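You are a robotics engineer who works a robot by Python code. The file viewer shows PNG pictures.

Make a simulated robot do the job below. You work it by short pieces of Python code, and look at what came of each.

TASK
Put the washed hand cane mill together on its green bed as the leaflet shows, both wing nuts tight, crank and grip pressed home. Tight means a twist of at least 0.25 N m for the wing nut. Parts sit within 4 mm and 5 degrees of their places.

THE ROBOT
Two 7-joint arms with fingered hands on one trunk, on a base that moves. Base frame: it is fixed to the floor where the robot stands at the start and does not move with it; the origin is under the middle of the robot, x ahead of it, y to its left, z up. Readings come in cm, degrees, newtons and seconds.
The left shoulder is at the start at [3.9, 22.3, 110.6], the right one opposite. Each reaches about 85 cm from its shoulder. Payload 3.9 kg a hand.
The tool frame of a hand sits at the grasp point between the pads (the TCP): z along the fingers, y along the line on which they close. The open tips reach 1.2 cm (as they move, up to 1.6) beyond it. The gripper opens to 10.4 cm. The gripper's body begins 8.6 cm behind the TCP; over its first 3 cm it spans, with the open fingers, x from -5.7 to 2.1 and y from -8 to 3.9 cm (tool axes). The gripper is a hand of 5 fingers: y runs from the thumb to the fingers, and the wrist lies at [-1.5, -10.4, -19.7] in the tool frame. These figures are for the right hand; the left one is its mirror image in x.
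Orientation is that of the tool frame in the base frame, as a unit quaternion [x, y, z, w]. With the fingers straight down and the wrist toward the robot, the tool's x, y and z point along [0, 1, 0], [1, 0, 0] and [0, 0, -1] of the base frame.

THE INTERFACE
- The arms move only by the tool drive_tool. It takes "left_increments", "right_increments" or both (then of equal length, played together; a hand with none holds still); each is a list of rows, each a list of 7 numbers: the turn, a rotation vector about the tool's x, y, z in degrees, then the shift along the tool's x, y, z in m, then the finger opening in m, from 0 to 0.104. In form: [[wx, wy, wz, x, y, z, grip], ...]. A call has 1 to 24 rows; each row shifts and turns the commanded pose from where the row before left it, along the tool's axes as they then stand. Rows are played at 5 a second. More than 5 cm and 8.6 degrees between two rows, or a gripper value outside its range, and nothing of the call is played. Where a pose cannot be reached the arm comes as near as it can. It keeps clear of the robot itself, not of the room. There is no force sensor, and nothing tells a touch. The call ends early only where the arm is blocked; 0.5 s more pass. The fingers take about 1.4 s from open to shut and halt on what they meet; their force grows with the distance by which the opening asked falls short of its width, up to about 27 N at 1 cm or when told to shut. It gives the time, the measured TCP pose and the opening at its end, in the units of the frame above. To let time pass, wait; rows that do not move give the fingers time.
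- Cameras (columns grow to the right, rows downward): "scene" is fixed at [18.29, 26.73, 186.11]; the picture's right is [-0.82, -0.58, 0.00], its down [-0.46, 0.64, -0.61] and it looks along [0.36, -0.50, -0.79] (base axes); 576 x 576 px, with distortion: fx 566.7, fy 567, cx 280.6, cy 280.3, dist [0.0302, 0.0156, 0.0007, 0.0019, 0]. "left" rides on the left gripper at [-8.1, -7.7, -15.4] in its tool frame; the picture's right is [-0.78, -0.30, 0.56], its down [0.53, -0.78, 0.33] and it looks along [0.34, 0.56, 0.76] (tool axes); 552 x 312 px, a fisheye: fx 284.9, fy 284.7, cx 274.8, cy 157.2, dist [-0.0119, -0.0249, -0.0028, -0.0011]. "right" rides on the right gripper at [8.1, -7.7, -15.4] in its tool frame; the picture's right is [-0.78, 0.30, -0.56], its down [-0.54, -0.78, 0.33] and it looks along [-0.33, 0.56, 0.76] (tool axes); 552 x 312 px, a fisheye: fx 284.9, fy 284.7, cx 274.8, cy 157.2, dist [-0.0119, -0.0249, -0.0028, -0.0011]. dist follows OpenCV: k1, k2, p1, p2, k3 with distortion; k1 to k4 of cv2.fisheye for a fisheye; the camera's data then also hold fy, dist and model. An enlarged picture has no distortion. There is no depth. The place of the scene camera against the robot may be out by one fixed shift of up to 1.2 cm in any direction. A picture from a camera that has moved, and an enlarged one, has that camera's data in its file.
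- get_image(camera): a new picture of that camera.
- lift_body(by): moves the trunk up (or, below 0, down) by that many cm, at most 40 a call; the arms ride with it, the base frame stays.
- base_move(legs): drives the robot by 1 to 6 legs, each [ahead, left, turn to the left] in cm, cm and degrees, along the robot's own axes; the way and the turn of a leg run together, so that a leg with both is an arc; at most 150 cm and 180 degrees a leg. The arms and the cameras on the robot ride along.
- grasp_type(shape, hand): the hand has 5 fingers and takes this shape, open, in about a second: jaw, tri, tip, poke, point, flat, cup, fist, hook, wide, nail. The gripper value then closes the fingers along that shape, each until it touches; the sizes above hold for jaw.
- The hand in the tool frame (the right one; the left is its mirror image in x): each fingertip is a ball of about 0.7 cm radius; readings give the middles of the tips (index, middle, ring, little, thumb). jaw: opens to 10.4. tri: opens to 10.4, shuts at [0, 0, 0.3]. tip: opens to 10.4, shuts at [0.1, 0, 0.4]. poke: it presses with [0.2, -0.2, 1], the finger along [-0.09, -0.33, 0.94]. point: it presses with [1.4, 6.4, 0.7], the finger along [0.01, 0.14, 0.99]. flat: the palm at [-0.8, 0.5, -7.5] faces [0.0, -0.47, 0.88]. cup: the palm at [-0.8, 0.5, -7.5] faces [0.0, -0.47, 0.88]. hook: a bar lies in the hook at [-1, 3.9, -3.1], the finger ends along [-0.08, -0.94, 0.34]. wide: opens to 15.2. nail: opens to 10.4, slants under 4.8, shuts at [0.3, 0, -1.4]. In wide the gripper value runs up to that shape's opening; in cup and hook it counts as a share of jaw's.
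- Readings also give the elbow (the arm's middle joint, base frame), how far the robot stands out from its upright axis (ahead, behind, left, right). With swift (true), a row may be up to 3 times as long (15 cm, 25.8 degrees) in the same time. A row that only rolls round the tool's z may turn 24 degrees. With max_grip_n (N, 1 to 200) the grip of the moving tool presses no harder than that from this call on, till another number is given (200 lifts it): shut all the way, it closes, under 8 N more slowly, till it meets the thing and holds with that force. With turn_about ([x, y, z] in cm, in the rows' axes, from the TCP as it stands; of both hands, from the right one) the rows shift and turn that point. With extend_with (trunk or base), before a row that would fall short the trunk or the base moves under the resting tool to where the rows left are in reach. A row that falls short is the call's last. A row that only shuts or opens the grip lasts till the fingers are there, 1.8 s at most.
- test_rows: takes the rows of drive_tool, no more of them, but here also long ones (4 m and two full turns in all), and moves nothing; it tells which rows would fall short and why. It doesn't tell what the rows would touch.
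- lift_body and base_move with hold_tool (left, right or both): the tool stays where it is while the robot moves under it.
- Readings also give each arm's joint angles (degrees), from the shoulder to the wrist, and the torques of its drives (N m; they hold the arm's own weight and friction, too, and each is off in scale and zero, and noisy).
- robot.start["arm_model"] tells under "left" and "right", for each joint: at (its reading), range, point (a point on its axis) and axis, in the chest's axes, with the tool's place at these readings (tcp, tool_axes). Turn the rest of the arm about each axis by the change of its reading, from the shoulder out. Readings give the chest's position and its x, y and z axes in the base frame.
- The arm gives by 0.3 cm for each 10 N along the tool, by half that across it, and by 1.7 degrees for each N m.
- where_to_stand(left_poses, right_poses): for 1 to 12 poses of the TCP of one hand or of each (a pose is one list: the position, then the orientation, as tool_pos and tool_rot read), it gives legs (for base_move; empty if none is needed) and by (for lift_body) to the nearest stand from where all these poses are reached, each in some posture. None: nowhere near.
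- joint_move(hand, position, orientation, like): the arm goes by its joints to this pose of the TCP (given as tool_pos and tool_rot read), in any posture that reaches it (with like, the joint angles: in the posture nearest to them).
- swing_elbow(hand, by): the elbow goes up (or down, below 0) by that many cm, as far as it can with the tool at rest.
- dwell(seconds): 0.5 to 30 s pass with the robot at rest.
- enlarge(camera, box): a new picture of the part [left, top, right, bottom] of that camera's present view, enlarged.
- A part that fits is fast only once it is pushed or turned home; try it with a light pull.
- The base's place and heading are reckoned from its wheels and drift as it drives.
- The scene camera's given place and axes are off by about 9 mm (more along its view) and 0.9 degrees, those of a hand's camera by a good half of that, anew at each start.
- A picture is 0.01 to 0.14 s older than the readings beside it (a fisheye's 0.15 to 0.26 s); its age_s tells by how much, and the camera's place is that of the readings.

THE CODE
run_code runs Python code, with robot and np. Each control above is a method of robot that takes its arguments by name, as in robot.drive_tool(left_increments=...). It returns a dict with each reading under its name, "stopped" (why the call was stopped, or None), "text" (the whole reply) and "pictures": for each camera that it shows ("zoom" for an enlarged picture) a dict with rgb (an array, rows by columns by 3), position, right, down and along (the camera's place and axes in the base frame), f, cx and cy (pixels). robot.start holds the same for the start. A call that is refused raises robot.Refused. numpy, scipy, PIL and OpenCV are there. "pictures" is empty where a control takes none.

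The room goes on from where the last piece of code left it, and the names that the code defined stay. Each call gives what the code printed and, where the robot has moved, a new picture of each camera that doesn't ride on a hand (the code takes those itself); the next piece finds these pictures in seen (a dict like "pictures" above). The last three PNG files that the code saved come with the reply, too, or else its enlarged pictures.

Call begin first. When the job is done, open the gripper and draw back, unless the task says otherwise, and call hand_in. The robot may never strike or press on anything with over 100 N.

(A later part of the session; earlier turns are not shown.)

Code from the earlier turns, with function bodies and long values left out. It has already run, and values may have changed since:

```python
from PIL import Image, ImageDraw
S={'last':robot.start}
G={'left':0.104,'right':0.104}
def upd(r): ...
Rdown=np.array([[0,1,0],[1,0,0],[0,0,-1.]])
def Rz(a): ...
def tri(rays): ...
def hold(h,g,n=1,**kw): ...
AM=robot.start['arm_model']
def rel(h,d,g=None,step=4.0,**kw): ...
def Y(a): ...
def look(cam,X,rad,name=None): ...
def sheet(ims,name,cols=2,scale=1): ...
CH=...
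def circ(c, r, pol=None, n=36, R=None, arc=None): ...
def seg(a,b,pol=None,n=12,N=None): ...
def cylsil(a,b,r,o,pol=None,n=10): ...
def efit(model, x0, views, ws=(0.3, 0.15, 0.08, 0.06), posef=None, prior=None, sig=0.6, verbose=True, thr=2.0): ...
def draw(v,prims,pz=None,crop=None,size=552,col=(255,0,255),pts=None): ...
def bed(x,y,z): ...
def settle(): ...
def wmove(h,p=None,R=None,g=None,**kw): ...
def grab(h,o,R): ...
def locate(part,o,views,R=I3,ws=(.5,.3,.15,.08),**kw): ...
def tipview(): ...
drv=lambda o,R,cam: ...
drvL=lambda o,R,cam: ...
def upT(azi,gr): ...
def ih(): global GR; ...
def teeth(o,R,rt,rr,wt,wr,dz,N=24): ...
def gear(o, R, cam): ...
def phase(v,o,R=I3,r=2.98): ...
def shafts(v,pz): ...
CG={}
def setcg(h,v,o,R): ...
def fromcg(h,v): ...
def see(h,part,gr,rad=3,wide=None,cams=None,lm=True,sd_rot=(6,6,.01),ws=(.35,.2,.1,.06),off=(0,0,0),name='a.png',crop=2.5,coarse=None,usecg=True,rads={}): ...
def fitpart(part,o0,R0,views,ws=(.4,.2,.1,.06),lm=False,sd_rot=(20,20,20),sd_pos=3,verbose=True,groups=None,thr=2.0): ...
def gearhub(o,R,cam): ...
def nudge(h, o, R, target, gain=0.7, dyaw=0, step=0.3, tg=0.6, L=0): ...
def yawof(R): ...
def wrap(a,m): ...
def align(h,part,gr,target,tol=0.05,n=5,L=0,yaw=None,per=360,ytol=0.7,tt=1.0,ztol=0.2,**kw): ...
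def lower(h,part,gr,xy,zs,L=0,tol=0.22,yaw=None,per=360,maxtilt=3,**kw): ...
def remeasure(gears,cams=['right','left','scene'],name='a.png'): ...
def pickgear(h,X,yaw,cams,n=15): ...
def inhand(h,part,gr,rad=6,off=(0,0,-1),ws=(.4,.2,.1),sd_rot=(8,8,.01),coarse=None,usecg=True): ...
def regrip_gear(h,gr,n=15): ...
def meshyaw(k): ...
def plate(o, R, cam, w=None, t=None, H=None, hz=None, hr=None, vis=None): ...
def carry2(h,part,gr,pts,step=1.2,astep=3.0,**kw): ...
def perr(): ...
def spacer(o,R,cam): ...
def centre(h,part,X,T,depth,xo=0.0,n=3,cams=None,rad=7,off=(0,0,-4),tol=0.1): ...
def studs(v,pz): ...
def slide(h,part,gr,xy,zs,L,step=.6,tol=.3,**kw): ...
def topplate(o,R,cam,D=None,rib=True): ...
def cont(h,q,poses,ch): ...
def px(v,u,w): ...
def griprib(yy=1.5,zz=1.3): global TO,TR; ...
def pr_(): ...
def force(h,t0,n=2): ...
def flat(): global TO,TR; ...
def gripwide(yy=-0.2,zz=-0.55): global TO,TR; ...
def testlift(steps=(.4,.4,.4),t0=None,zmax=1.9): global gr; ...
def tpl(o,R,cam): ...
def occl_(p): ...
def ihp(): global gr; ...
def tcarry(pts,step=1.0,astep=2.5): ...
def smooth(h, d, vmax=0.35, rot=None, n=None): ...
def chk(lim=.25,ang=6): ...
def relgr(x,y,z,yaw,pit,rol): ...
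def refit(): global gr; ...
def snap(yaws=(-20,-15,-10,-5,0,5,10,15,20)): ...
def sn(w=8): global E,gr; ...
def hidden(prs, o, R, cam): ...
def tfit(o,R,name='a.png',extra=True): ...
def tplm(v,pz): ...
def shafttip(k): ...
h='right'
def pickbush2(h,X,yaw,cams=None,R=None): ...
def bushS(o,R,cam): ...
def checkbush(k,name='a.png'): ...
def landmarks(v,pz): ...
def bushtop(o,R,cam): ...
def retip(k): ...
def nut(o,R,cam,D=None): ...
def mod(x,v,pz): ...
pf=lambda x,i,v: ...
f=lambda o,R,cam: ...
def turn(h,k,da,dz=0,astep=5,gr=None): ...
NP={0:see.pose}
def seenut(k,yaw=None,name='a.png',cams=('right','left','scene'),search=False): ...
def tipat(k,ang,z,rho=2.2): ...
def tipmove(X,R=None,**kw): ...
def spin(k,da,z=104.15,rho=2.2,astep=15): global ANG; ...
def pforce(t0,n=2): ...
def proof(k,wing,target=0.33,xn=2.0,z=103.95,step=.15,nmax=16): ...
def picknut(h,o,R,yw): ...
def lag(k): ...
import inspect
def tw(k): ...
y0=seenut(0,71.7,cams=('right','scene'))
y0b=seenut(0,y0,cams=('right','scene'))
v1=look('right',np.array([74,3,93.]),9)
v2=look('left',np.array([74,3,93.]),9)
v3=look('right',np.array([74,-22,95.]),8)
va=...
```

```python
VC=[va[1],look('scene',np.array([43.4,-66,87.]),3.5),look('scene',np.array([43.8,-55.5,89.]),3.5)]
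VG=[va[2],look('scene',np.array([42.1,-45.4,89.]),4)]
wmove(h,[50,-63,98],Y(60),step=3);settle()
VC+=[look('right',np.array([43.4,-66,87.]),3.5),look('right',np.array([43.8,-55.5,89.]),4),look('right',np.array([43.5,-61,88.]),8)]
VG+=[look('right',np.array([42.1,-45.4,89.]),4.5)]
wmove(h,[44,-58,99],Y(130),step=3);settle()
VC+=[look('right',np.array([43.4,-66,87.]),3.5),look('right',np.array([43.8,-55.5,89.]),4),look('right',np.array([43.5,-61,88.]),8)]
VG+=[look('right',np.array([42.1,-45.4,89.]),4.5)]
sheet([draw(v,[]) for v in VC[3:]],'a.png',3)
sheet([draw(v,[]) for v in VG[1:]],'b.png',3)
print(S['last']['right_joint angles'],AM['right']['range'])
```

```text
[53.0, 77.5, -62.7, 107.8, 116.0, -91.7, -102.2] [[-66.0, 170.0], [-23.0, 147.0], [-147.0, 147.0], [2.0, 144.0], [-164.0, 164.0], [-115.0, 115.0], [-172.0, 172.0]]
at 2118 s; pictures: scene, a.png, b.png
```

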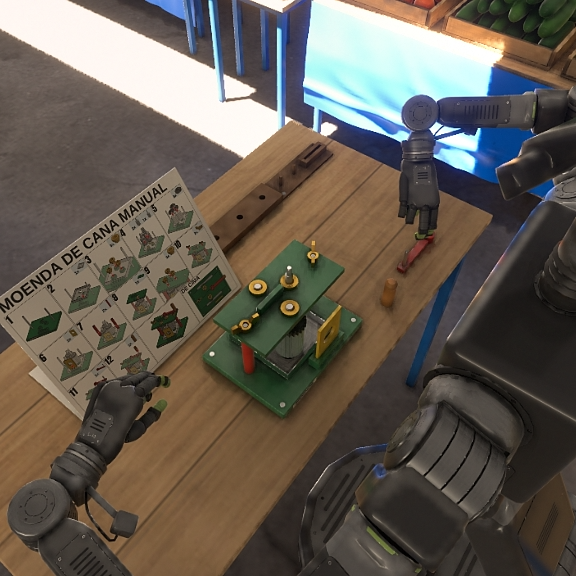

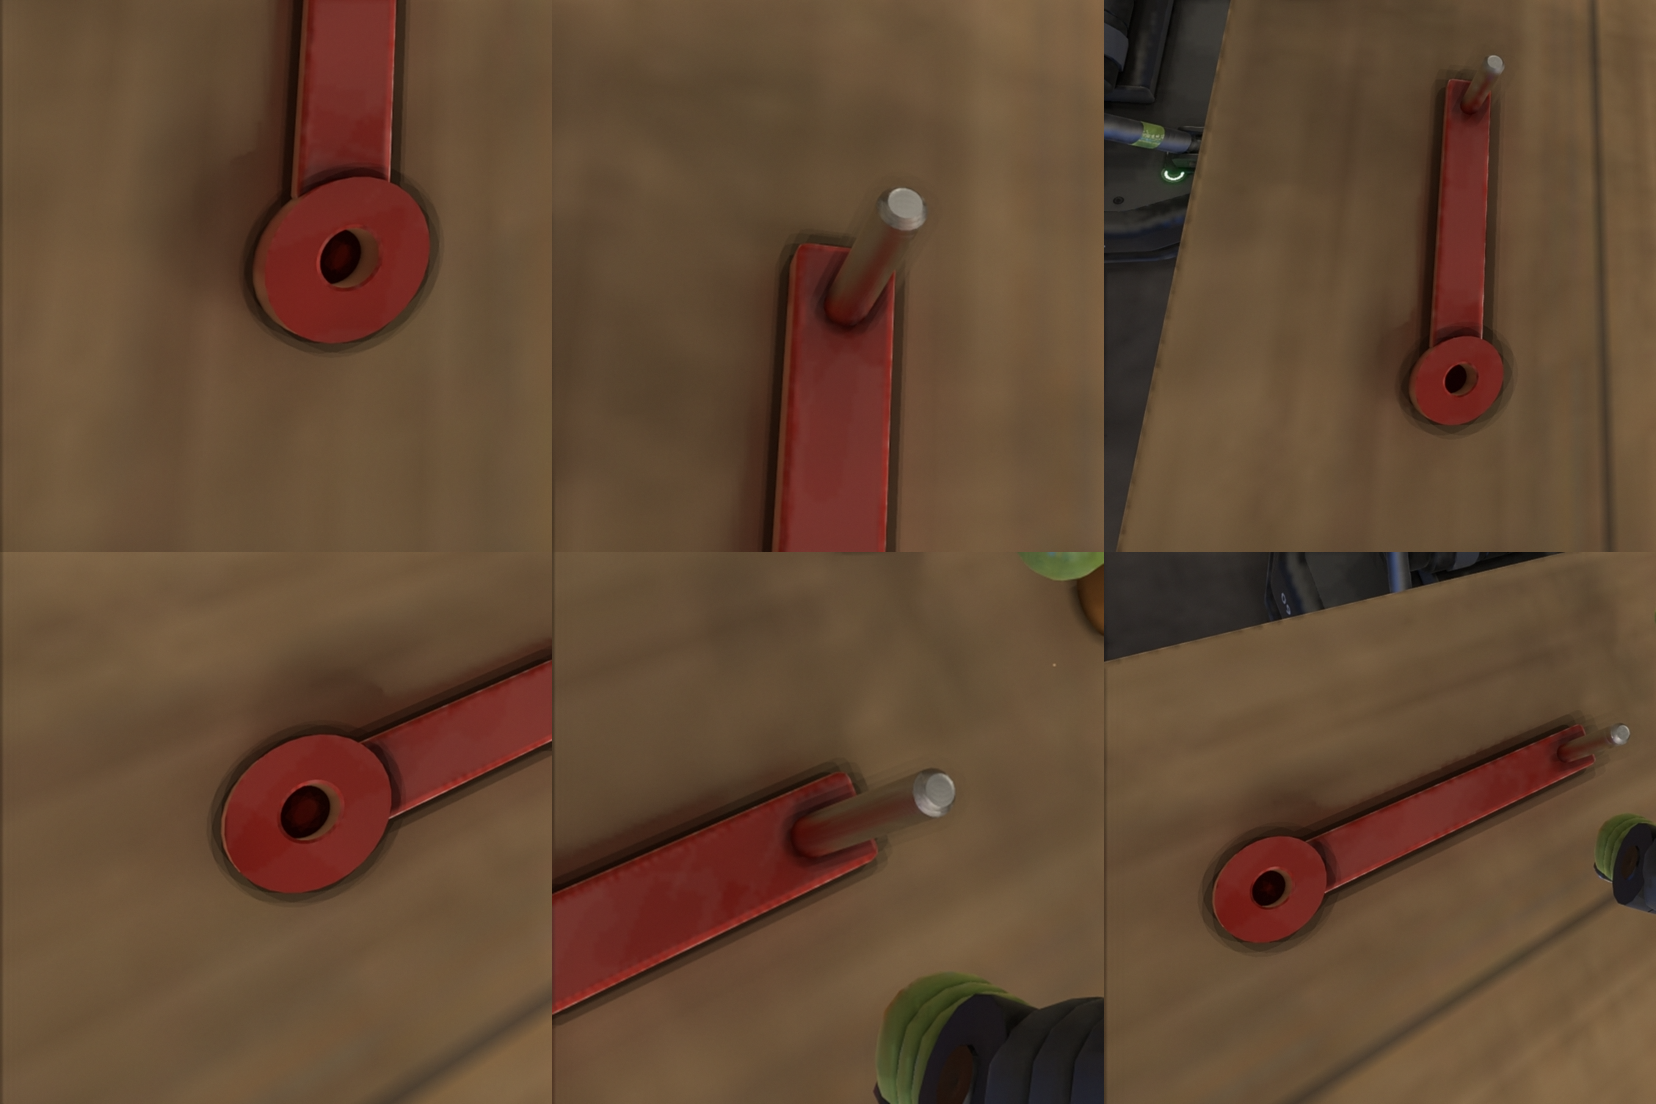

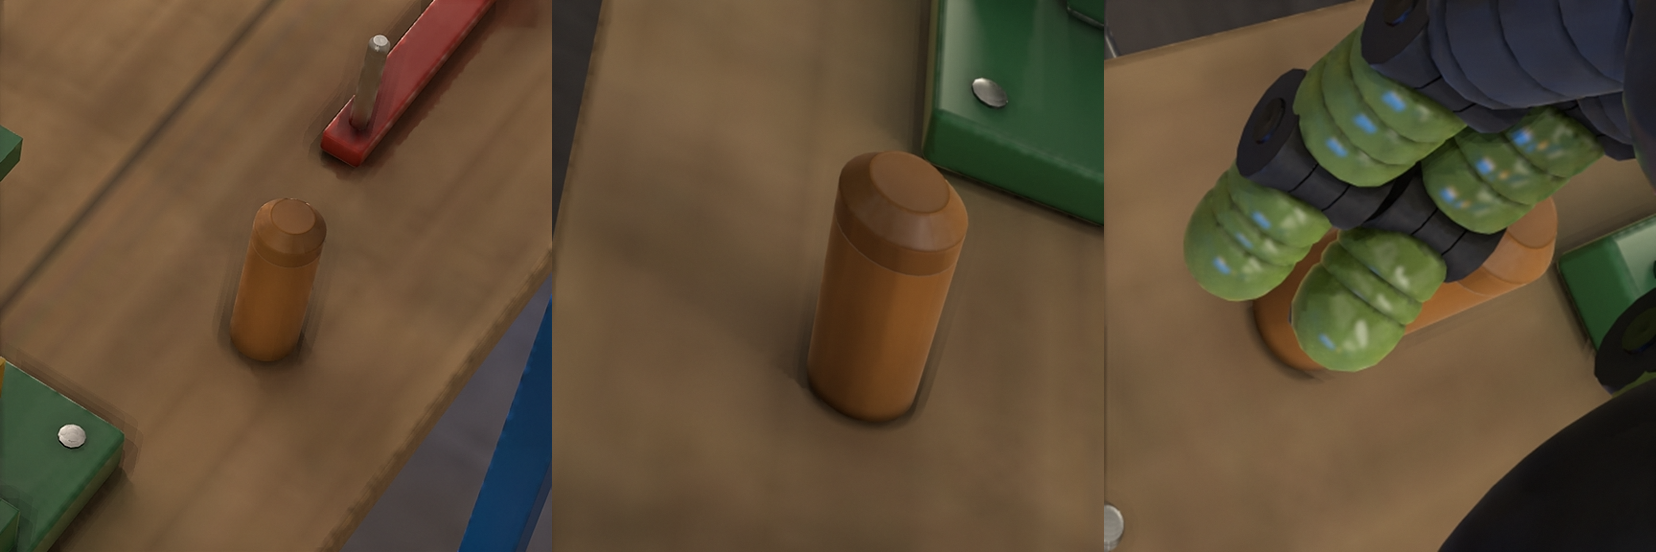

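```python
CD=dict(r=1.5,rb=.53,hh=2.0,w=.87,za=-1.0,L=12.0,Lp=11.0,zp=3.3,rp=.4,rpt=.28)
def crank(o,R,cam,D=None):
    D=D or CD;W=lambda *q:o+R@np.array(q,float);c=R.T@(cam-o)
    pr=[circ(o,D['r'],None,48,R),circ(o,D['rb'],None,28,R)]
    q=circ(W(0,0,-D['hh']),D['r'],None,40,R,arc='near');l=(q['P']-o)@R;q['mask']=~((l[:,0]>0)&(np.abs(l[:,1])<1.2));pr.append(q)
    pr+=cylsil(W(0,0,-.1),W(0,0,-.9),D['r'],cam,None,4)
    for s in (1,-1):
        pr.append(seg(W(2.2,s*D['w'],D['za']),W(D['L']-.2,s*D['w'],D['za']),None,20,N=R[:,1]*s))
        q=seg(W(2.2,s*D['w'],-D['hh']+.05),W(D['L']-.2,s*D['w'],-D['hh']+.05),None,16,N=R[:,1]*s);q['mask']=np.full(16,s*c[1]>D['w']+2);pr.append(q)
    pr.append(seg(W(D['L'],-.7,D['za']),W(D['L'],.7,D['za']),None,6,N=R[:,0]))
    pr.append(circ(W(D['Lp'],0,D['zp']),D['rpt'],None,16,R))
    pr+=cylsil(W(D['Lp'],0,D['za']+.5),W(D['Lp'],0,D['zp']-.2),D['rp'],cam,None,10)
    return pr
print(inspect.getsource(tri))
print(tri([(VC[4],(905-552,203)),(VC[7],(936-552,791-552))]) if True else 0)
```

```text
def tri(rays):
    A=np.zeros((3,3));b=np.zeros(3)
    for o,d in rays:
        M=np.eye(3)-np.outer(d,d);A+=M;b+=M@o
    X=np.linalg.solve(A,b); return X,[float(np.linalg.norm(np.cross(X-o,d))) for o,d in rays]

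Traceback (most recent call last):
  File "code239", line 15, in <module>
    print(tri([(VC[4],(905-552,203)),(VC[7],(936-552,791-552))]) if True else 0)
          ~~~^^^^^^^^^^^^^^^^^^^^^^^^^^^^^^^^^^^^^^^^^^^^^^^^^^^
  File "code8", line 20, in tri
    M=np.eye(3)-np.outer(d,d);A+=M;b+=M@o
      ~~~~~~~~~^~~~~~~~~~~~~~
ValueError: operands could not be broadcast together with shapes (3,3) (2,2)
at 2118 s; pictures: none, as the robot has not moved
```

```python
print([m for m in dir(VC[0]) if not m.startswith('_')])
print(tri([VC[4].ray((905-552,203)),VC[7].ray((936-552,791-552))]))
print(tri([VC[3].ray((347,258)),VC[6].ray((312,809-552))]))
```

```text
['Rn', 'c', 'cam', 'd', 'f', 'odo', 'on', 'onz', 'pose', 'proj', 'ray', 'rgb', 't', 'tool']
(array([ 44.3 , -54.59,  90.5 ]), [0.048854969463812424, 0.04885496946380653])
(array([ 43.89, -66.57,  86.56]), [0.02071804364617938, 0.02071804364616863])
at 2118 s; pictures: none, as the robot has not moved
```

```python
for v in VC: print(v.cam,v.pose()[0])
print(tri([VC[4].ray((905-552,203)),VC[7].ray((936-552,791-552)),va[1].ray(((770-552)*576/552,293*576/552))]))
print(tri([VC[3].ray((347,258)),VC[6].ray((312,809-552)),va[1].ray(((894-552)*576/552,192*576/552))]))
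CO=np.array([43.5,-66.5,88.0]);CR=Rz(87)
sheet([draw(v,crank(CO,CR,v.pose()[0])) for v in VC],'a.png',3)
```

```text
scene [ 17.86  26.48 185.87]
scene [ 17.86  26.48 185.87]
scene [ 17.86  26.48 185.87]
right [ 39.31 -65.41 113.37]
right [ 39.31 -65.41 113.37]
right [ 39.31 -65.41 113.37]
right [ 42.74 -68.75 113.98]
right [ 42.74 -68.75 113.98]
right [ 42.74 -68.75 113.98]
(array([ 44.02, -55.35,  91.87]), [0.1354717830135478, 0.19192453298287815, 0.16914620939774705])
(array([ 43.67, -66.62,  87.84]), [0.08972858087161092, 0.18299226307260447, 0.1712049395840823])
at 2118 s; pictures: a.png
```

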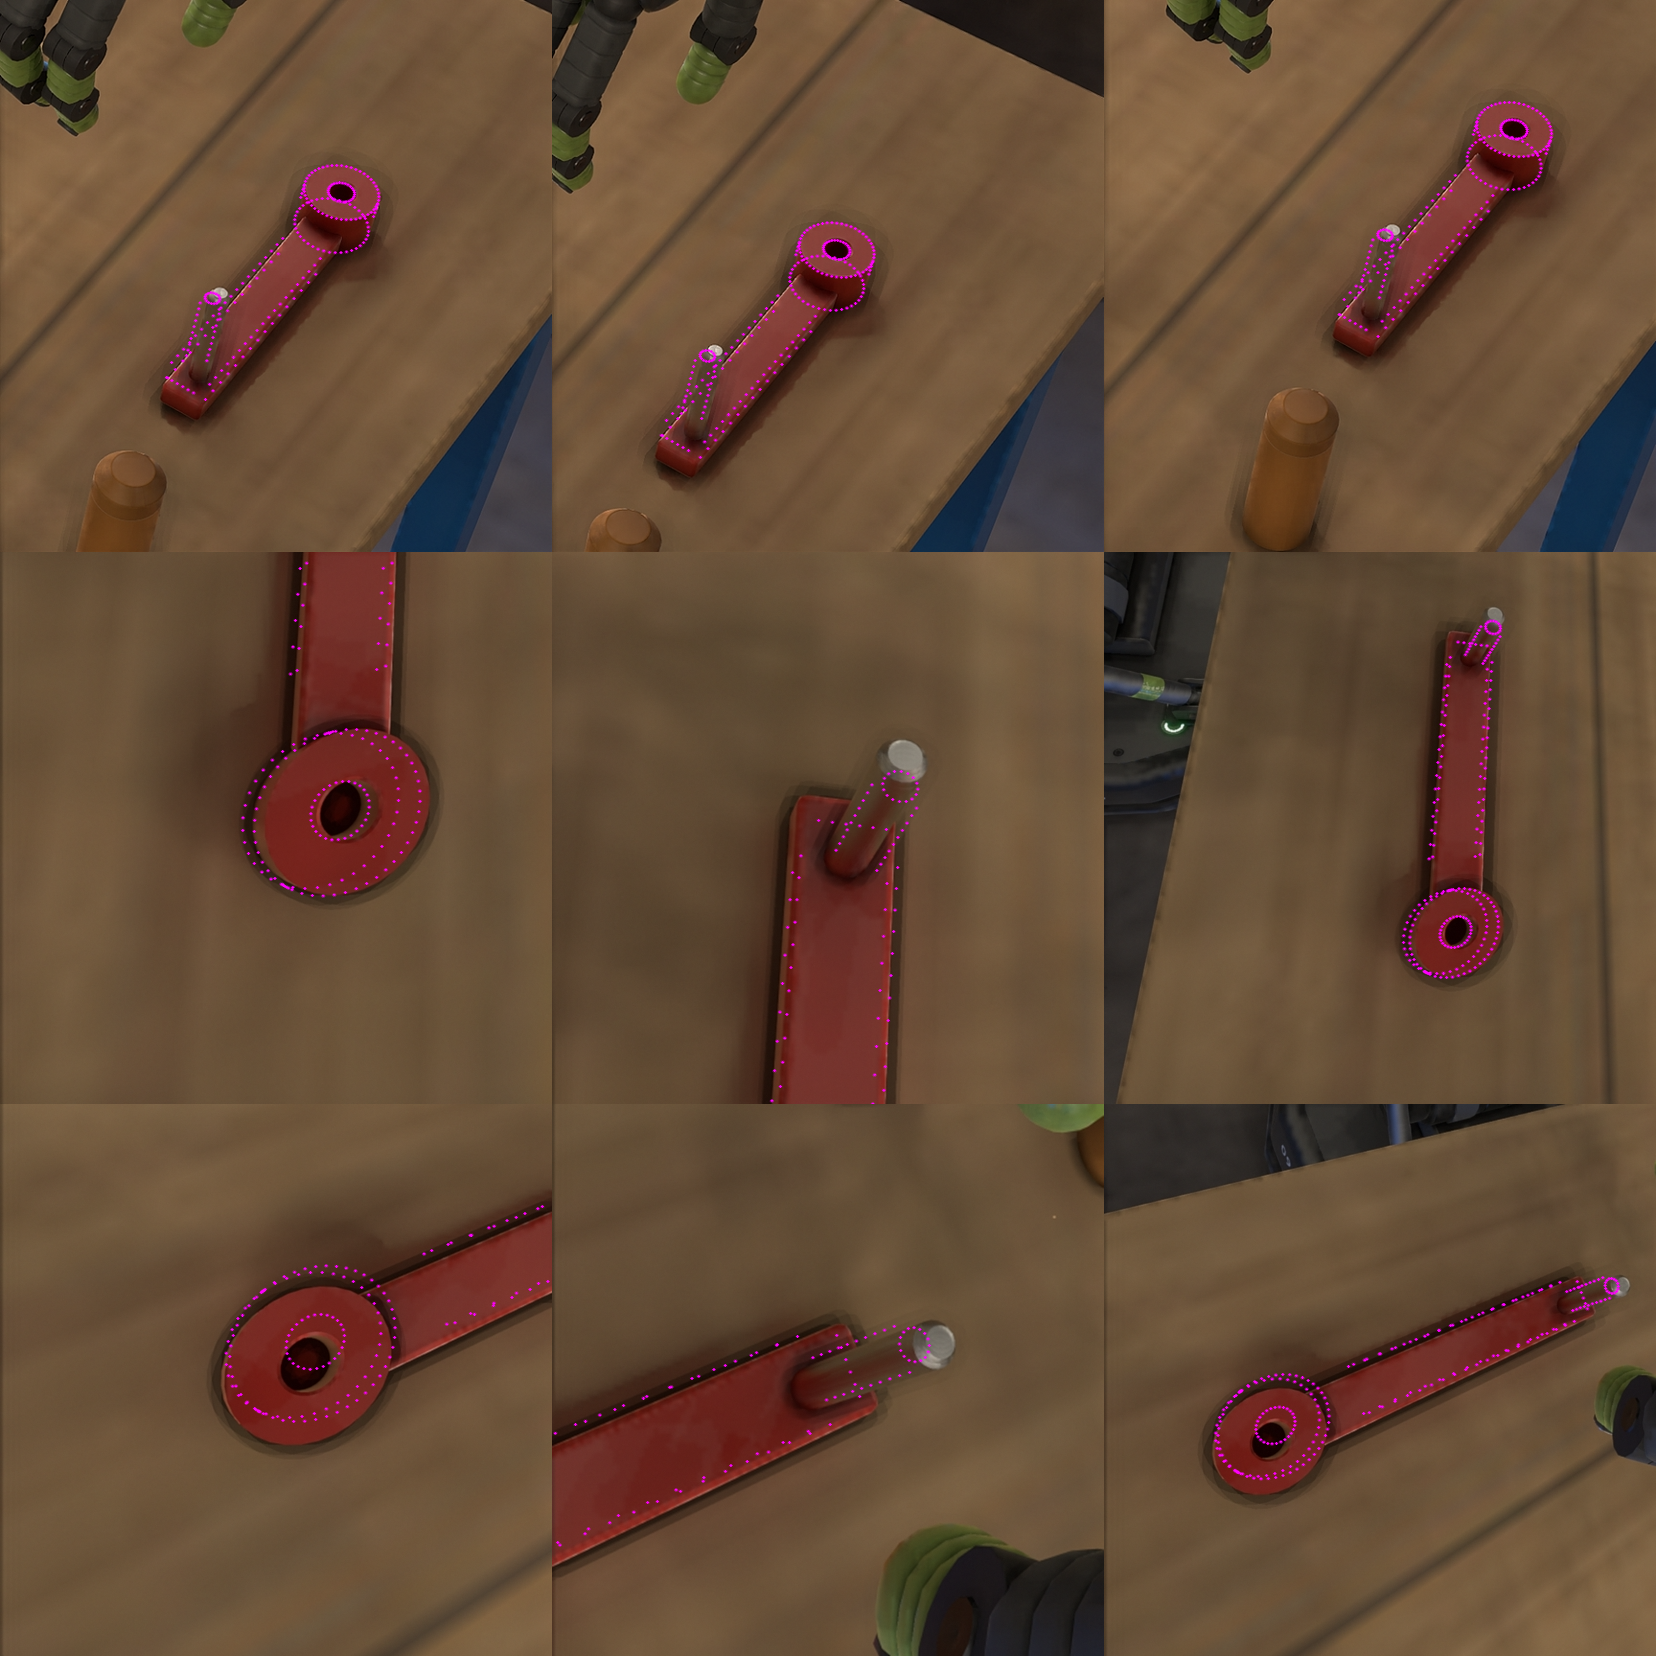

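```python
print(CH)
print(VC[3].rgb[300,300],VC[3].rgb[300,480],VC[3].rgb[300,250],VC[0].rgb[270,280],VC[0].rgb[270,400])
CH['rd']=np.array([.75,-1.,0.]);RD=('rd',1)
CD=dict(r=1.5,rb=.53,hh=2.0,w=.87,za=-1.1,L=12.4,Lp=11.2,zp=3.8,rp=.4,rpt=.28)
def crank(o,R,cam,D=None):
    D=D or CD;W=lambda *q:o+R@np.array(q,float);c=R.T@(cam-o)
    pr=[circ(o,D['r'],None,48,R),circ(o,D['rb'],None,28,R)]
    q=circ(W(0,0,-D['hh']),D['r'],RD,40,R,arc='near');l=(q['P']-o)@R;q['mask']=~((l[:,0]>0)&(np.abs(l[:,1])<1.2))&(np.hypot(*c[:2])>6);pr.append(q)
    for q in cylsil(W(0,0,-.1),W(0,0,-.9),D['r'],cam if np.hypot(*c[:2])>3 else W(5,5,20),RD,4): q['mask']=np.full(4,np.hypot(*c[:2])>8);pr.append(q)
    for s in (1,-1):
        near=s*c[1]>D['w']
        q=seg(W(2.2,s*D['w'],D['za']),W(D['L']-.2,s*D['w'],D['za']),None if near else RD,20,N=R[:,1]*s);pr.append(q)
        q=seg(W(2.2,s*D['w'],-D['hh']+.05),W(D['L']-.2,s*D['w'],-D['hh']+.05),RD,16,N=R[:,1]*s);q['mask']=np.full(16,s*c[1]>D['w']+2);pr.append(q)
    pr.append(seg(W(D['L'],-.7,D['za']),W(D['L'],.7,D['za']),None,6,N=R[:,0]))
    pr.append(circ(W(D['Lp'],0,D['zp']),D['rpt'],None,16,R))
    pr+=cylsil(W(D['Lp'],0,D['za']+.5),W(D['Lp'],0,D['zp']-.2),D['rp'],cam,None,10)
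    return pr
for v in VC: v.d=np.zeros(6)
VV=[VC[i] for i in (0,3,4,6,7)]
CO,CR=fitpart(crank,np.array([43.6,-66.55,87.95]),Rz(88),VV,ws=(.5,.3,.15),sd_rot=(.1,.1,3))
keys=list(CD);x0=np.r_[CO,yawof(CR),[CD[k] for k in keys]]
x=efit(lambda x,v,pz:crank(x[:3],Rz(x[3]),pz[0],dict(zip(keys,x[4:]))),x0,VV,(.3,.15,.08),prior=lambda x:(x-x0)/np.r_[.3,.3,.3,2,[.3]*len(keys)])
print(x[:4],dict(zip(keys,x[4:].round(2))))
CD=dict(zip(keys,x[4:]));CO,CR=fitpart(crank,x[:3],Rz(x[3]),VV,ws=(.2,.1,.06),sd_rot=(.1,.1,3))
x0=np.r_[CO,yawof(CR),[CD[k] for k in keys]]
x=efit(lambda x,v,pz:crank(x[:3],Rz(x[3]),pz[0],dict(zip(keys,x[4:]))),x0,VV,(.15,.08),prior=lambda x:(x-x0)/np.r_[.3,.3,.3,2,[.3]*len(keys)])
print(x[:4],dict(zip(keys,x[4:].round(2))));CD=dict(zip(keys,x[4:]));CO,CR=x[:3],Rz(x[3])
print([v.d for v in VV])
sheet([draw(v,crank(CO,CR,v.pose()[0])) for v in VV],'a.png',3)
```

```text
{'L': array([0.33, 0.34, 0.33]), 'G': array([-1.,  1.,  0.]), 'Y': array([ 0.7,  0.3, -1. ]), 'R': array([ 1., -1.,  0.]), 'B': array([0., 0., 1.])}
[119  37  31] [101  79  55] [56 36 24] [179 135 123] [83 55 38]
fit n 486 inl 0.63 med px 0.51
 part [ 43.51 -66.52  88.14] ypr [88.39 -0.26  0.14] sd [0.05 0.06 0.07 0.06 0.06 0.03]
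fit n 491 inl 0.87 med px 0.29
[ 43.51 -66.52  88.15  88.44] {'r': np.float64(1.49), 'rb': np.float64(0.53), 'hh': np.float64(1.03), 'w': np.float64(0.9), 'za': np.float64(-1.25), 'L': np.float64(12.5), 'Lp': np.float64(11.16), 'zp': np.float64(3.91), 'rp': np.float64(0.4), 'rpt': np.float64(0.27)}
fit n 482 inl 0.91 med px 0.22
 part [ 43.51 -66.49  88.15] ypr [88.38 -0.06  0.09] sd [0.05 0.07 0.07 0.04 0.05 0.03]
fit n 490 inl 0.88 med px 0.23
[ 43.51 -66.49  88.15  88.37] {'r': np.float64(1.49), 'rb': np.float64(0.53), 'hh': np.float64(1.03), 'w': np.float64(0.9), 'za': np.float64(-1.27), 'L': np.float64(12.51), 'Lp': np.float64(11.15), 'zp': np.float64(3.93), 'rp': np.float64(0.4), 'rpt': np.float64(0.27)}
[array([-0.02, -0.05,  0.01,  0.02, -0.01, -0.  ]), array([-0.14,  0.04,  0.05,  0.04, -0.1 ,  0.  ]), array([-0.14,  0.04,  0.05,  0.04, -0.1 ,  0.  ]), array([-0.01, -0.31,  0.28,  0.05, -0.05,  0.05]), array([-0.01, -0.31,  0.28,  0.05, -0.05,  0.05])]
at 2118 s; pictures: a.png
```

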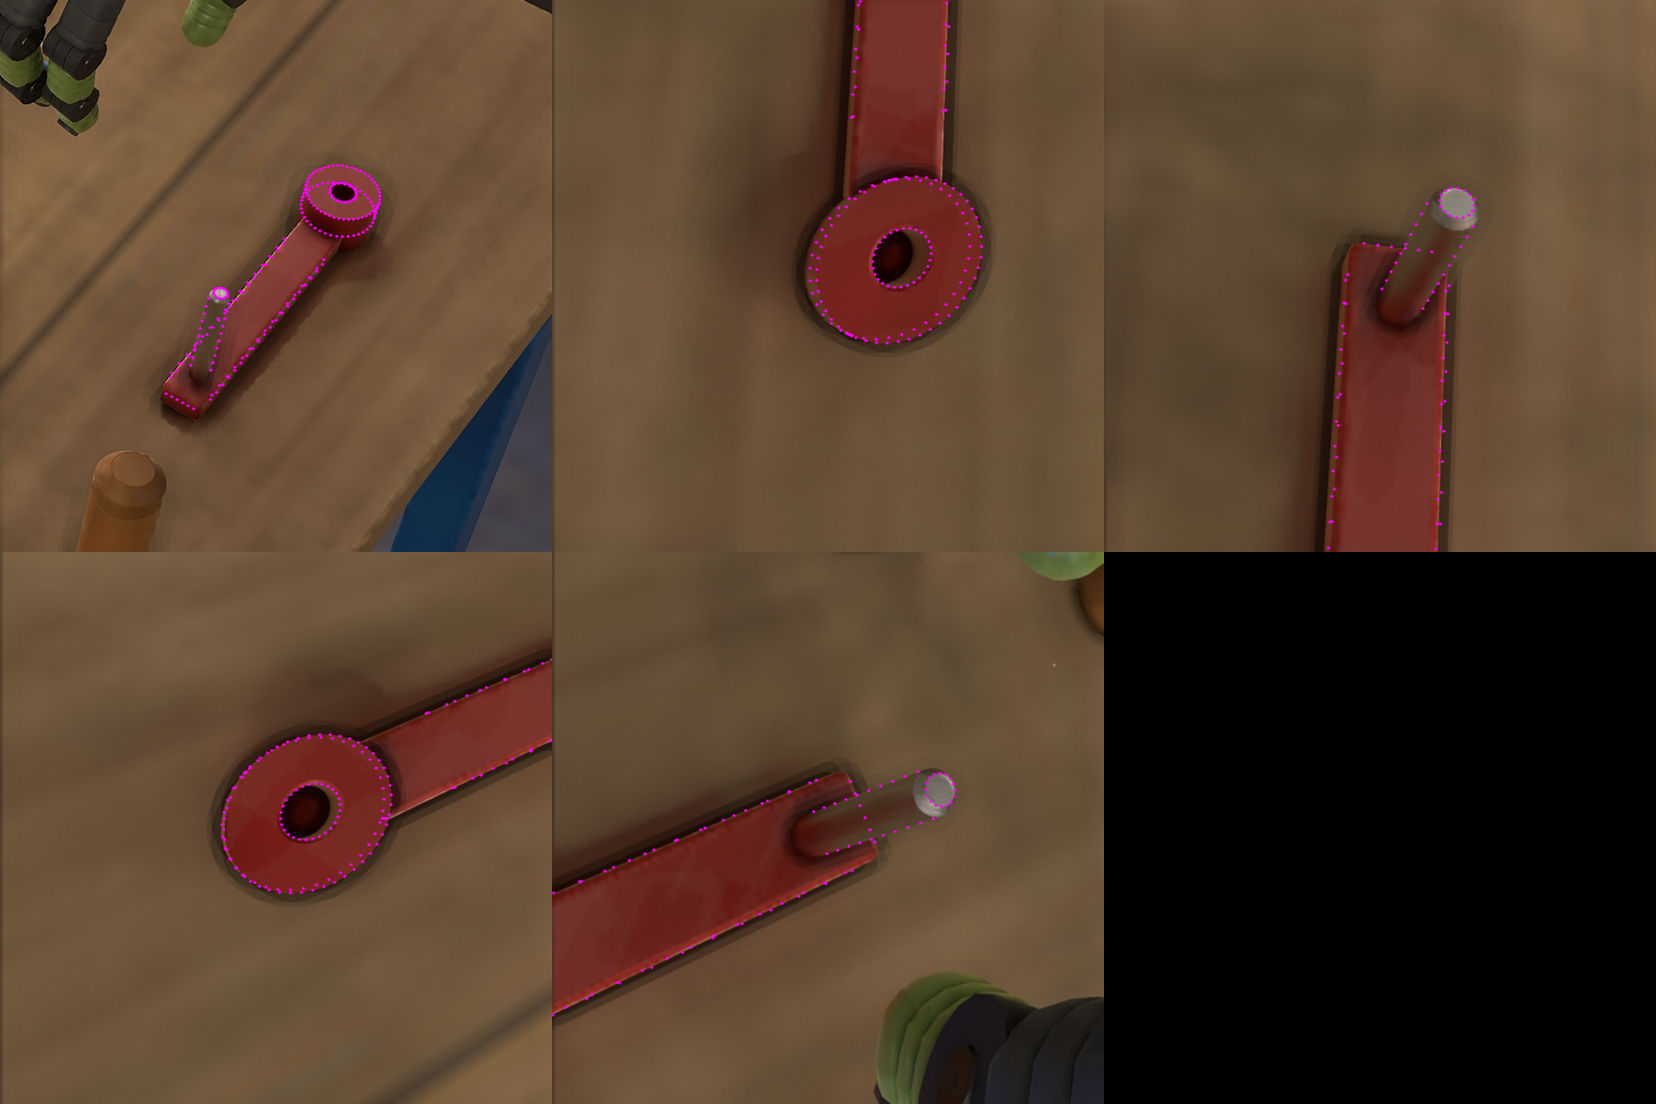

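```python
CD.update(hh=2.2,za=-1.22)
q=np.array(S['last']['right_joint angles'],float)
Pg=CO+CR@[4.6,0,-0.9]
poses=[(np.r_[Pg[:2],99],Y(y)) for y in (130,145,160,170,178)]+[(np.r_[Pg[:2],z],Y(178.4)) for z in (93,87.2,93,100,110)]
Pm=bed(0,-2.5-4.6,110)
poses+=[(np.r_[(Pg+(Pm-Pg)*t)[:2],112],Y(178-180*t)) for t in np.linspace(.1,1,10)]+[(np.r_[Pm[:2],106.5],Y(-1.6))]
for (p,R),(qq,e,m) in zip(poses,cont('right',q,poses,None)): print(p.round(0),round(yawof(R@Rdown.T)),qq.round(0),'%.2f %.0f'%(e,m))
```

```text
[ 44. -62.  99.] 130 [  53.   81.  -63.  103.  117.  -94. -110.] 0.00 21
[ 44. -62.  99.] 145 [  55.   77.  -64.  103.  113. -102. -119.] 0.00 13
[ 44. -62.  99.] 160 [  59.   74.  -67.  104.  109. -109. -128.] 0.00 6
[ 44. -62.  99.] 170 [  62.   73.  -71.  105.  106. -112. -134.] 0.00 3
[ 44. -62.  99.] 178 [  65.   72.  -75.  107.  103. -113. -140.] 0.00 2
[ 44. -62.  93.] 178 [  61.   69.  -80.  103.   98. -106. -143.] 0.00 9
[ 44. -62.  87.] 178 [  57.   66.  -84.   97.   94.  -99. -147.] 0.00 16
[ 44. -62.  93.] 178 [  64.   69.  -83.  103.   99. -105. -144.] 0.00 10
[ 44. -62. 100.] 178 [  73.   72.  -82.  107.  105. -112. -140.] 0.00 3
[ 44. -62. 110.] 178 [ 121.   71. -122.  109.  121. -114. -140.] 0.01 1
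[ 45. -59. 112.] 160 [ 123.   69. -121.  106.  131. -108. -123.] 0.00 7
[ 46. -56. 112.] 142 [ 122.   70. -120.  106.  135.  -99. -107.] 0.00 16
[ 47. -53. 112.] 124 [ 121.   71. -118.  109.  137.  -88.  -90.] 0.00 27
[ 48. -49. 112.] 106 [ 121.   72. -117.  113.  134.  -76.  -72.] 0.00 30
[ 49. -46. 112.] 88 [ 121.   73. -117.  119.  127.  -63.  -51.] 0.00 25
[ 50. -43. 112.] 70 [ 123.   71. -117.  126.  114.  -53.  -23.] 0.00 18
[ 51. -40. 112.] 52 [ 123.   66. -116.  132.   94.  -48.   13.] 0.01 12
[ 52. -37. 112.] 34 [ 120.   57. -113.  135.   76.  -54.   51.] 0.01 9
[ 53. -34. 112.] 16 [ 119.   45. -110.  134.   68.  -66.   81.] 0.00 10
[ 55. -31. 112.] -2 [ 118.   31. -108.  129.   70.  -78.  103.] 0.00 15
[ 55. -31. 106.] -2 [ 111.   30. -113.  130.   59.  -78.  108.] 0.00 14
at 2118 s; pictures: none, as the robot has not moved
```

```python
CG.pop(h,None)
wmove(h,np.r_[Pg[:2],96],Y(160),0.04,step=2,astep=6)
wmove(h,np.r_[Pg[:2],90],Y(178.4),0.04,step=1.2,astep=4)
settle();print(S['last']['right_joint angles'],S['last']['right_fingertips'])
a=[look('right',CO+CR@[1.5,0,-.5],5),look('right',CO+CR@[6,0,0],8),look('scene',CO+CR@[5,0,0],8)]
o,R=locate(crank,CO,a,R=CR,sd_rot=(.3,.3,1));print(grab(h,o,R),[v.d for v in a])
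sheet([draw(v,crank(o,R,v.pose()[0])) for v in a],'a.png',3)
```

```text
[50.6, 66.9, -70.4, 101.6, 93.6, -106.6, -143.7] [[0.86, 2.64, 0.31], [-1.0, 2.7, 0.43], [-2.47, -0.75, -5.5], [-3.65, -0.76, -6.13], [0.02, -2.78, 0.26]]
fit n 367 inl 0.67 med px 0.38
 part [ 43.54 -66.52  87.87] ypr [88.56 -0.59  0.47] sd [0.05 0.09 0.09 0.07 0.1  0.06]
(array([ 4.82, -0.1 ,  1.73]), array([[-1.  ,  0.  ,  0.01],
       [ 0.  ,  1.  , -0.01],
       [-0.01, -0.01, -1.  ]])) [array([-0.03, -0.22,  0.29,  0.01, -0.12, -0.23]), array([-0.03, -0.22,  0.29,  0.01, -0.12, -0.23]), array([-0.03, -0.03, -0.  ,  0.01, -0.  , -0.  ])]
at 2122 s; pictures: scene, a.png
```

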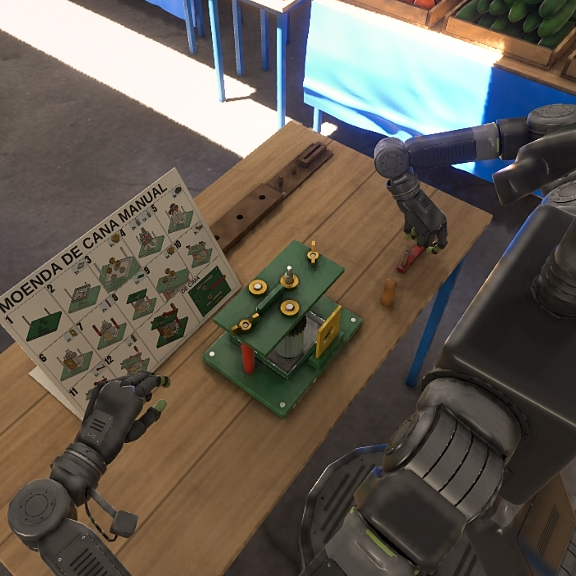

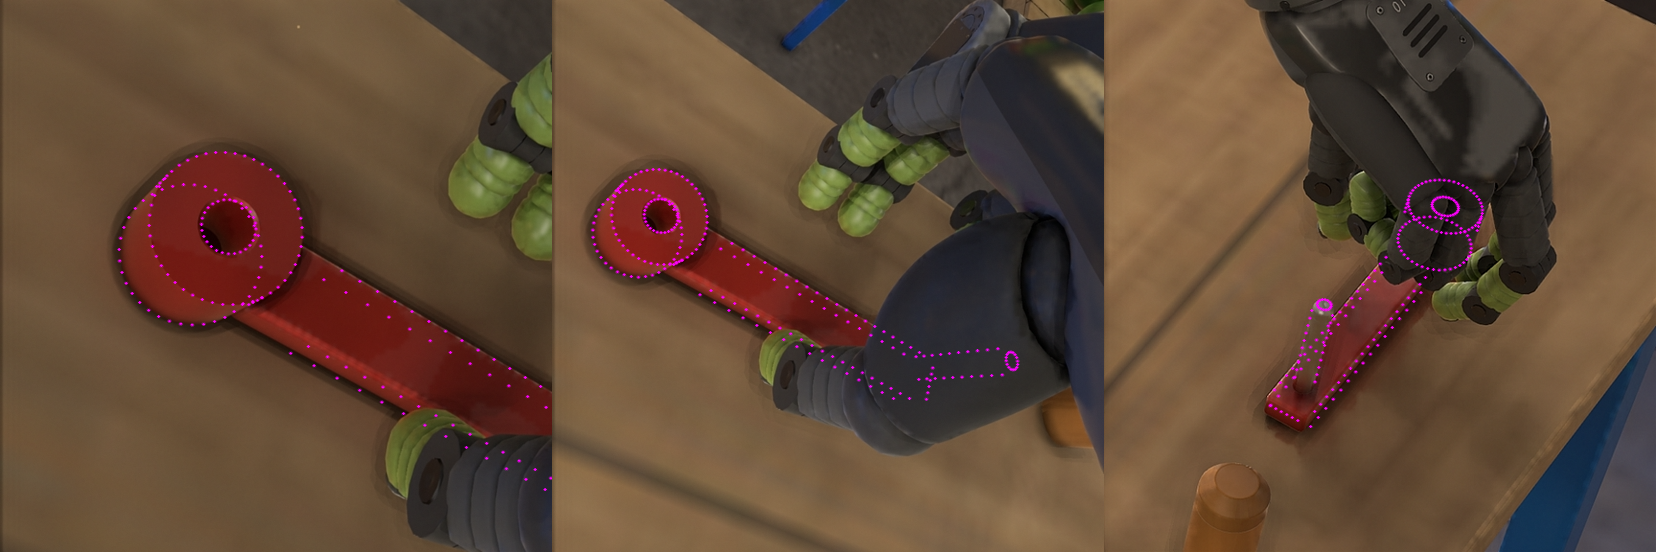

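```python
z1=look('right',CO+CR@[1.5,0,-1.2],2.5);z2=look('scene',CO+CR@[11,0,0],2)
def big(v,box,s=2):
    im=Image.fromarray(v.rgb).crop(box);return im.resize((im.width*s,im.height*s),Image.BICUBIC)
im=Image.fromarray(np.clip(z1.rgb.astype(float)*1.8,0,255).astype(np.uint8)).resize((1104,1104),Image.BICUBIC);im.save('a.png')
uv=z2.proj(np.array([CO+CR@[12,0,-1]]),z2.pose())[0].astype(int);print(uv)
Image.fromarray(np.clip(np.array(big(z2,(uv[0]-60,uv[1]-90,uv[0]+90,uv[1]+60),6)).astype(float)*1.6,0,255).astype(np.uint8)).save('b.png')
```

```text
[271 318]
at 2122 s; pictures: a.png, b.png
```

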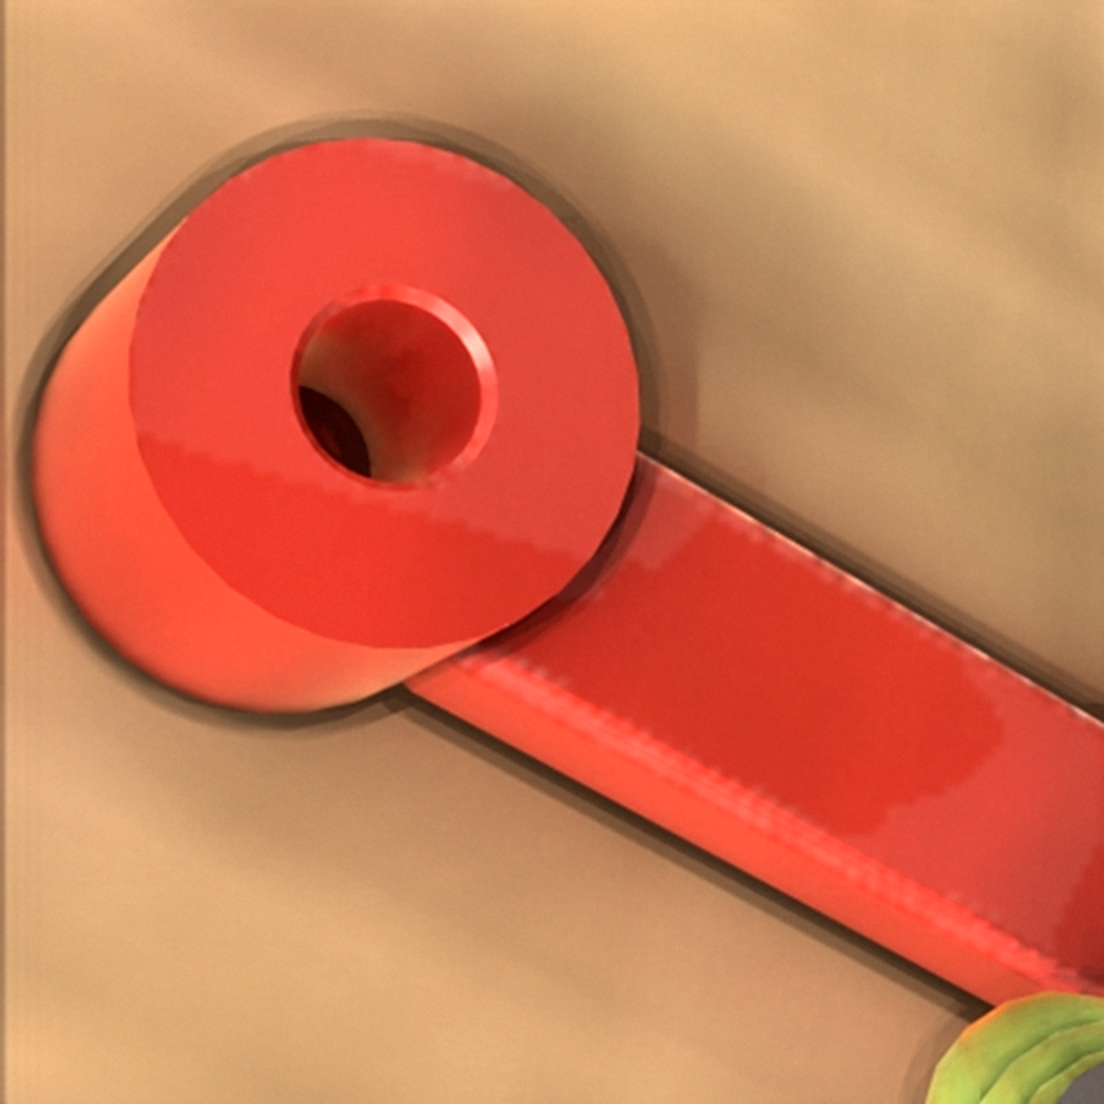

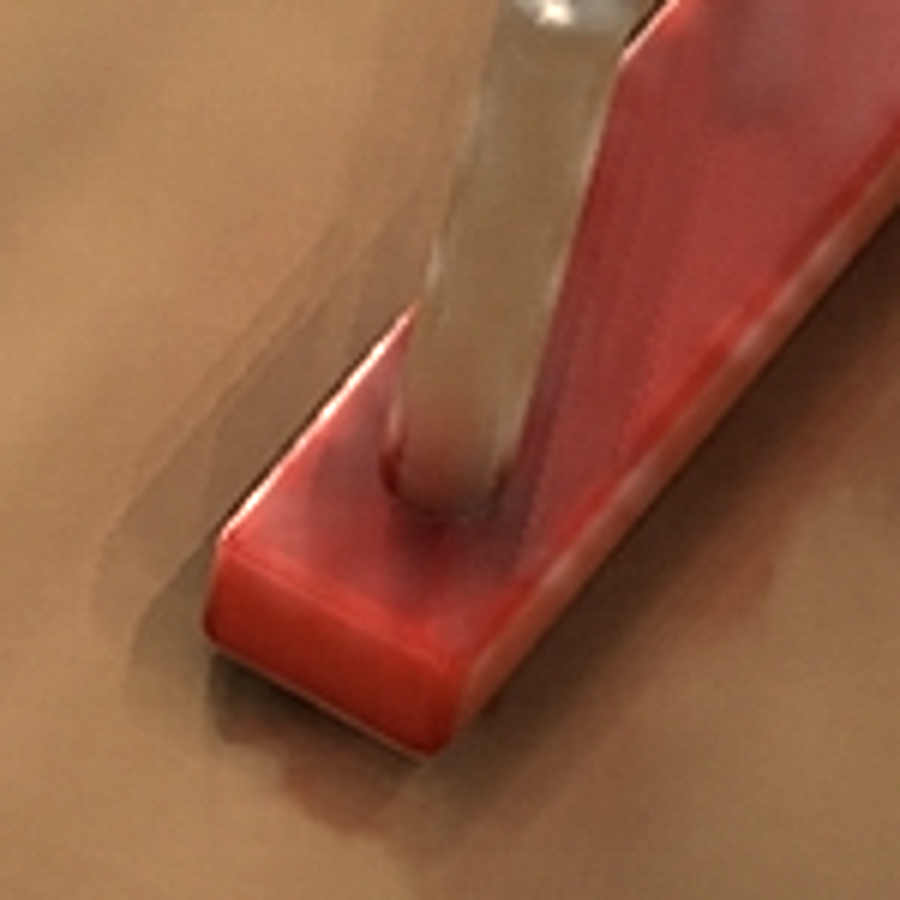

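```python
CD=dict(r=1.5,rb=.58,hh=2.0,w=.9,za=-1.0,zb=-2.0,L=12.4,Lp=11.15,zp=3.9,rp=.4,rpt=.27)
def crank(o,R,cam,D=None,xr=(2.2,12.1)):
    D=D or CD;W=lambda *q:o+R@np.array(q,float);c=R.T@(cam-o);b=.15
    pr=[circ(o,D['r'],None,48,R),circ(o,D['rb'],None,28,R)]
    q=circ(W(0,0,-D['hh']),D['r'],RD,40,R,arc='near');l=(q['P']-o)@R;q['mask']=~((l[:,0]>0)&(np.abs(l[:,1])<1.4))&(np.hypot(*c[:2])>6);pr.append(q)
    for q in cylsil(W(0,0,-.1),W(0,0,-.9),D['r'],cam if np.hypot(*c[:2])>3 else W(5,5,20),RD,4): q['mask']=np.full(4,np.hypot(*c[:2])>8);pr.append(q)
    for s in (1,-1):
        near=s*c[1]>D['w'];z=D['zb']+b if near else D['za']-b
        if c[2]<D['zb']: z=D['za']-b if near else D['zb']+b
        two=cylsil(W(xr[0],s*(D['w']-b),z),W(xr[1],s*(D['w']-b),z),b,cam,RD,24)
        u=np.cross(R[:,0],cam-W(0,0,-1.5));u*=np.sign(u@R[:,1])*s
        pr.append(max(two,key=lambda q:q['N'][0]@u))
    pr.append(seg(W(D['L'],-.7,D['za']),W(D['L'],.7,D['za']),None,6,N=R[:,0]))
    pr.append(circ(W(D['Lp'],0,D['zp']),D['rpt'],None,16,R))
    pr+=cylsil(W(D['Lp'],0,D['za']+.5),W(D['Lp'],0,D['zp']-.2),D['rp'],cam,None,10)
    return pr
z1.d=a[0].d.copy()
VV=[VC[i] for i in (0,3,4,6,7)]+[z1]
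for it in range(2):
    CO,CR=fitpart(crank,CO,CR,VV,ws=(.3,.15,.08),sd_rot=(.1,.1,3));CR=Rz(yawof(CR))
    keys=list(CD);x0=np.r_[CO,yawof(CR),[CD[k] for k in keys]]
    x=efit(lambda x,v,pz:crank(x[:3],Rz(x[3]),pz[0],dict(zip(keys,x[4:]))),x0,VV,(.15,.08),prior=lambda x:(x-x0)/np.r_[.3,.3,.3,2,[.1]*len(keys)])
    print(x[:4],{k:round(float(u),2) for k,u in zip(keys,x[4:])});CD=dict(zip(keys,x[4:]));CO,CR=x[:3],Rz(x[3])
print([v.d for v in VV])
sheet([draw(v,crank(CO,CR,v.pose()[0])) for v in VV],'a.png',3)
```

```text
fit n 586 inl 0.68 med px 0.42
 part [ 43.57 -66.54  88.09] ypr [88.35  0.01  0.13] sd [0.04 0.06 0.06 0.04 0.05 0.03]
fit n 583 inl 0.84 med px 0.33
[ 43.57 -66.54  88.09  88.34] {'r': 1.5, 'rb': 0.53, 'hh': 1.99, 'w': 0.87, 'za': -0.95, 'zb': -2.01, 'L': 12.37, 'Lp': 11.16, 'zp': 3.91, 'rp': 0.4, 'rpt': 0.27}
fit n 582 inl 0.88 med px 0.29
 part [ 43.55 -66.51  88.12] ypr [88.36 -0.03  0.05] sd [0.04 0.06 0.06 0.04 0.05 0.03]
fit n 583 inl 0.88 med px 0.27
[ 43.55 -66.51  88.12  88.36] {'r': 1.49, 'rb': 0.53, 'hh': 1.99, 'w': 0.87, 'za': -0.96, 'zb': -2.0, 'L': 12.38, 'Lp': 11.16, 'zp': 3.93, 'rp': 0.4, 'rpt': 0.27}
[array([-0.04, -0.06,  0.01,  0.02, -0.02, -0.  ]), array([-0.13,  0.06,  0.07,  0.03, -0.05, -0.02]), array([-0.13,  0.06,  0.07,  0.03, -0.05, -0.02]), array([-0.04, -0.21,  0.26,  0.15,  0.03,  0.07]), array([-0.04, -0.21,  0.26,  0.15,  0.03,  0.07]), array([ 0.08, -0.24,  0.1 ,  0.07,  0.01,  0.06])]
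at 2122 s; pictures: a.png
```

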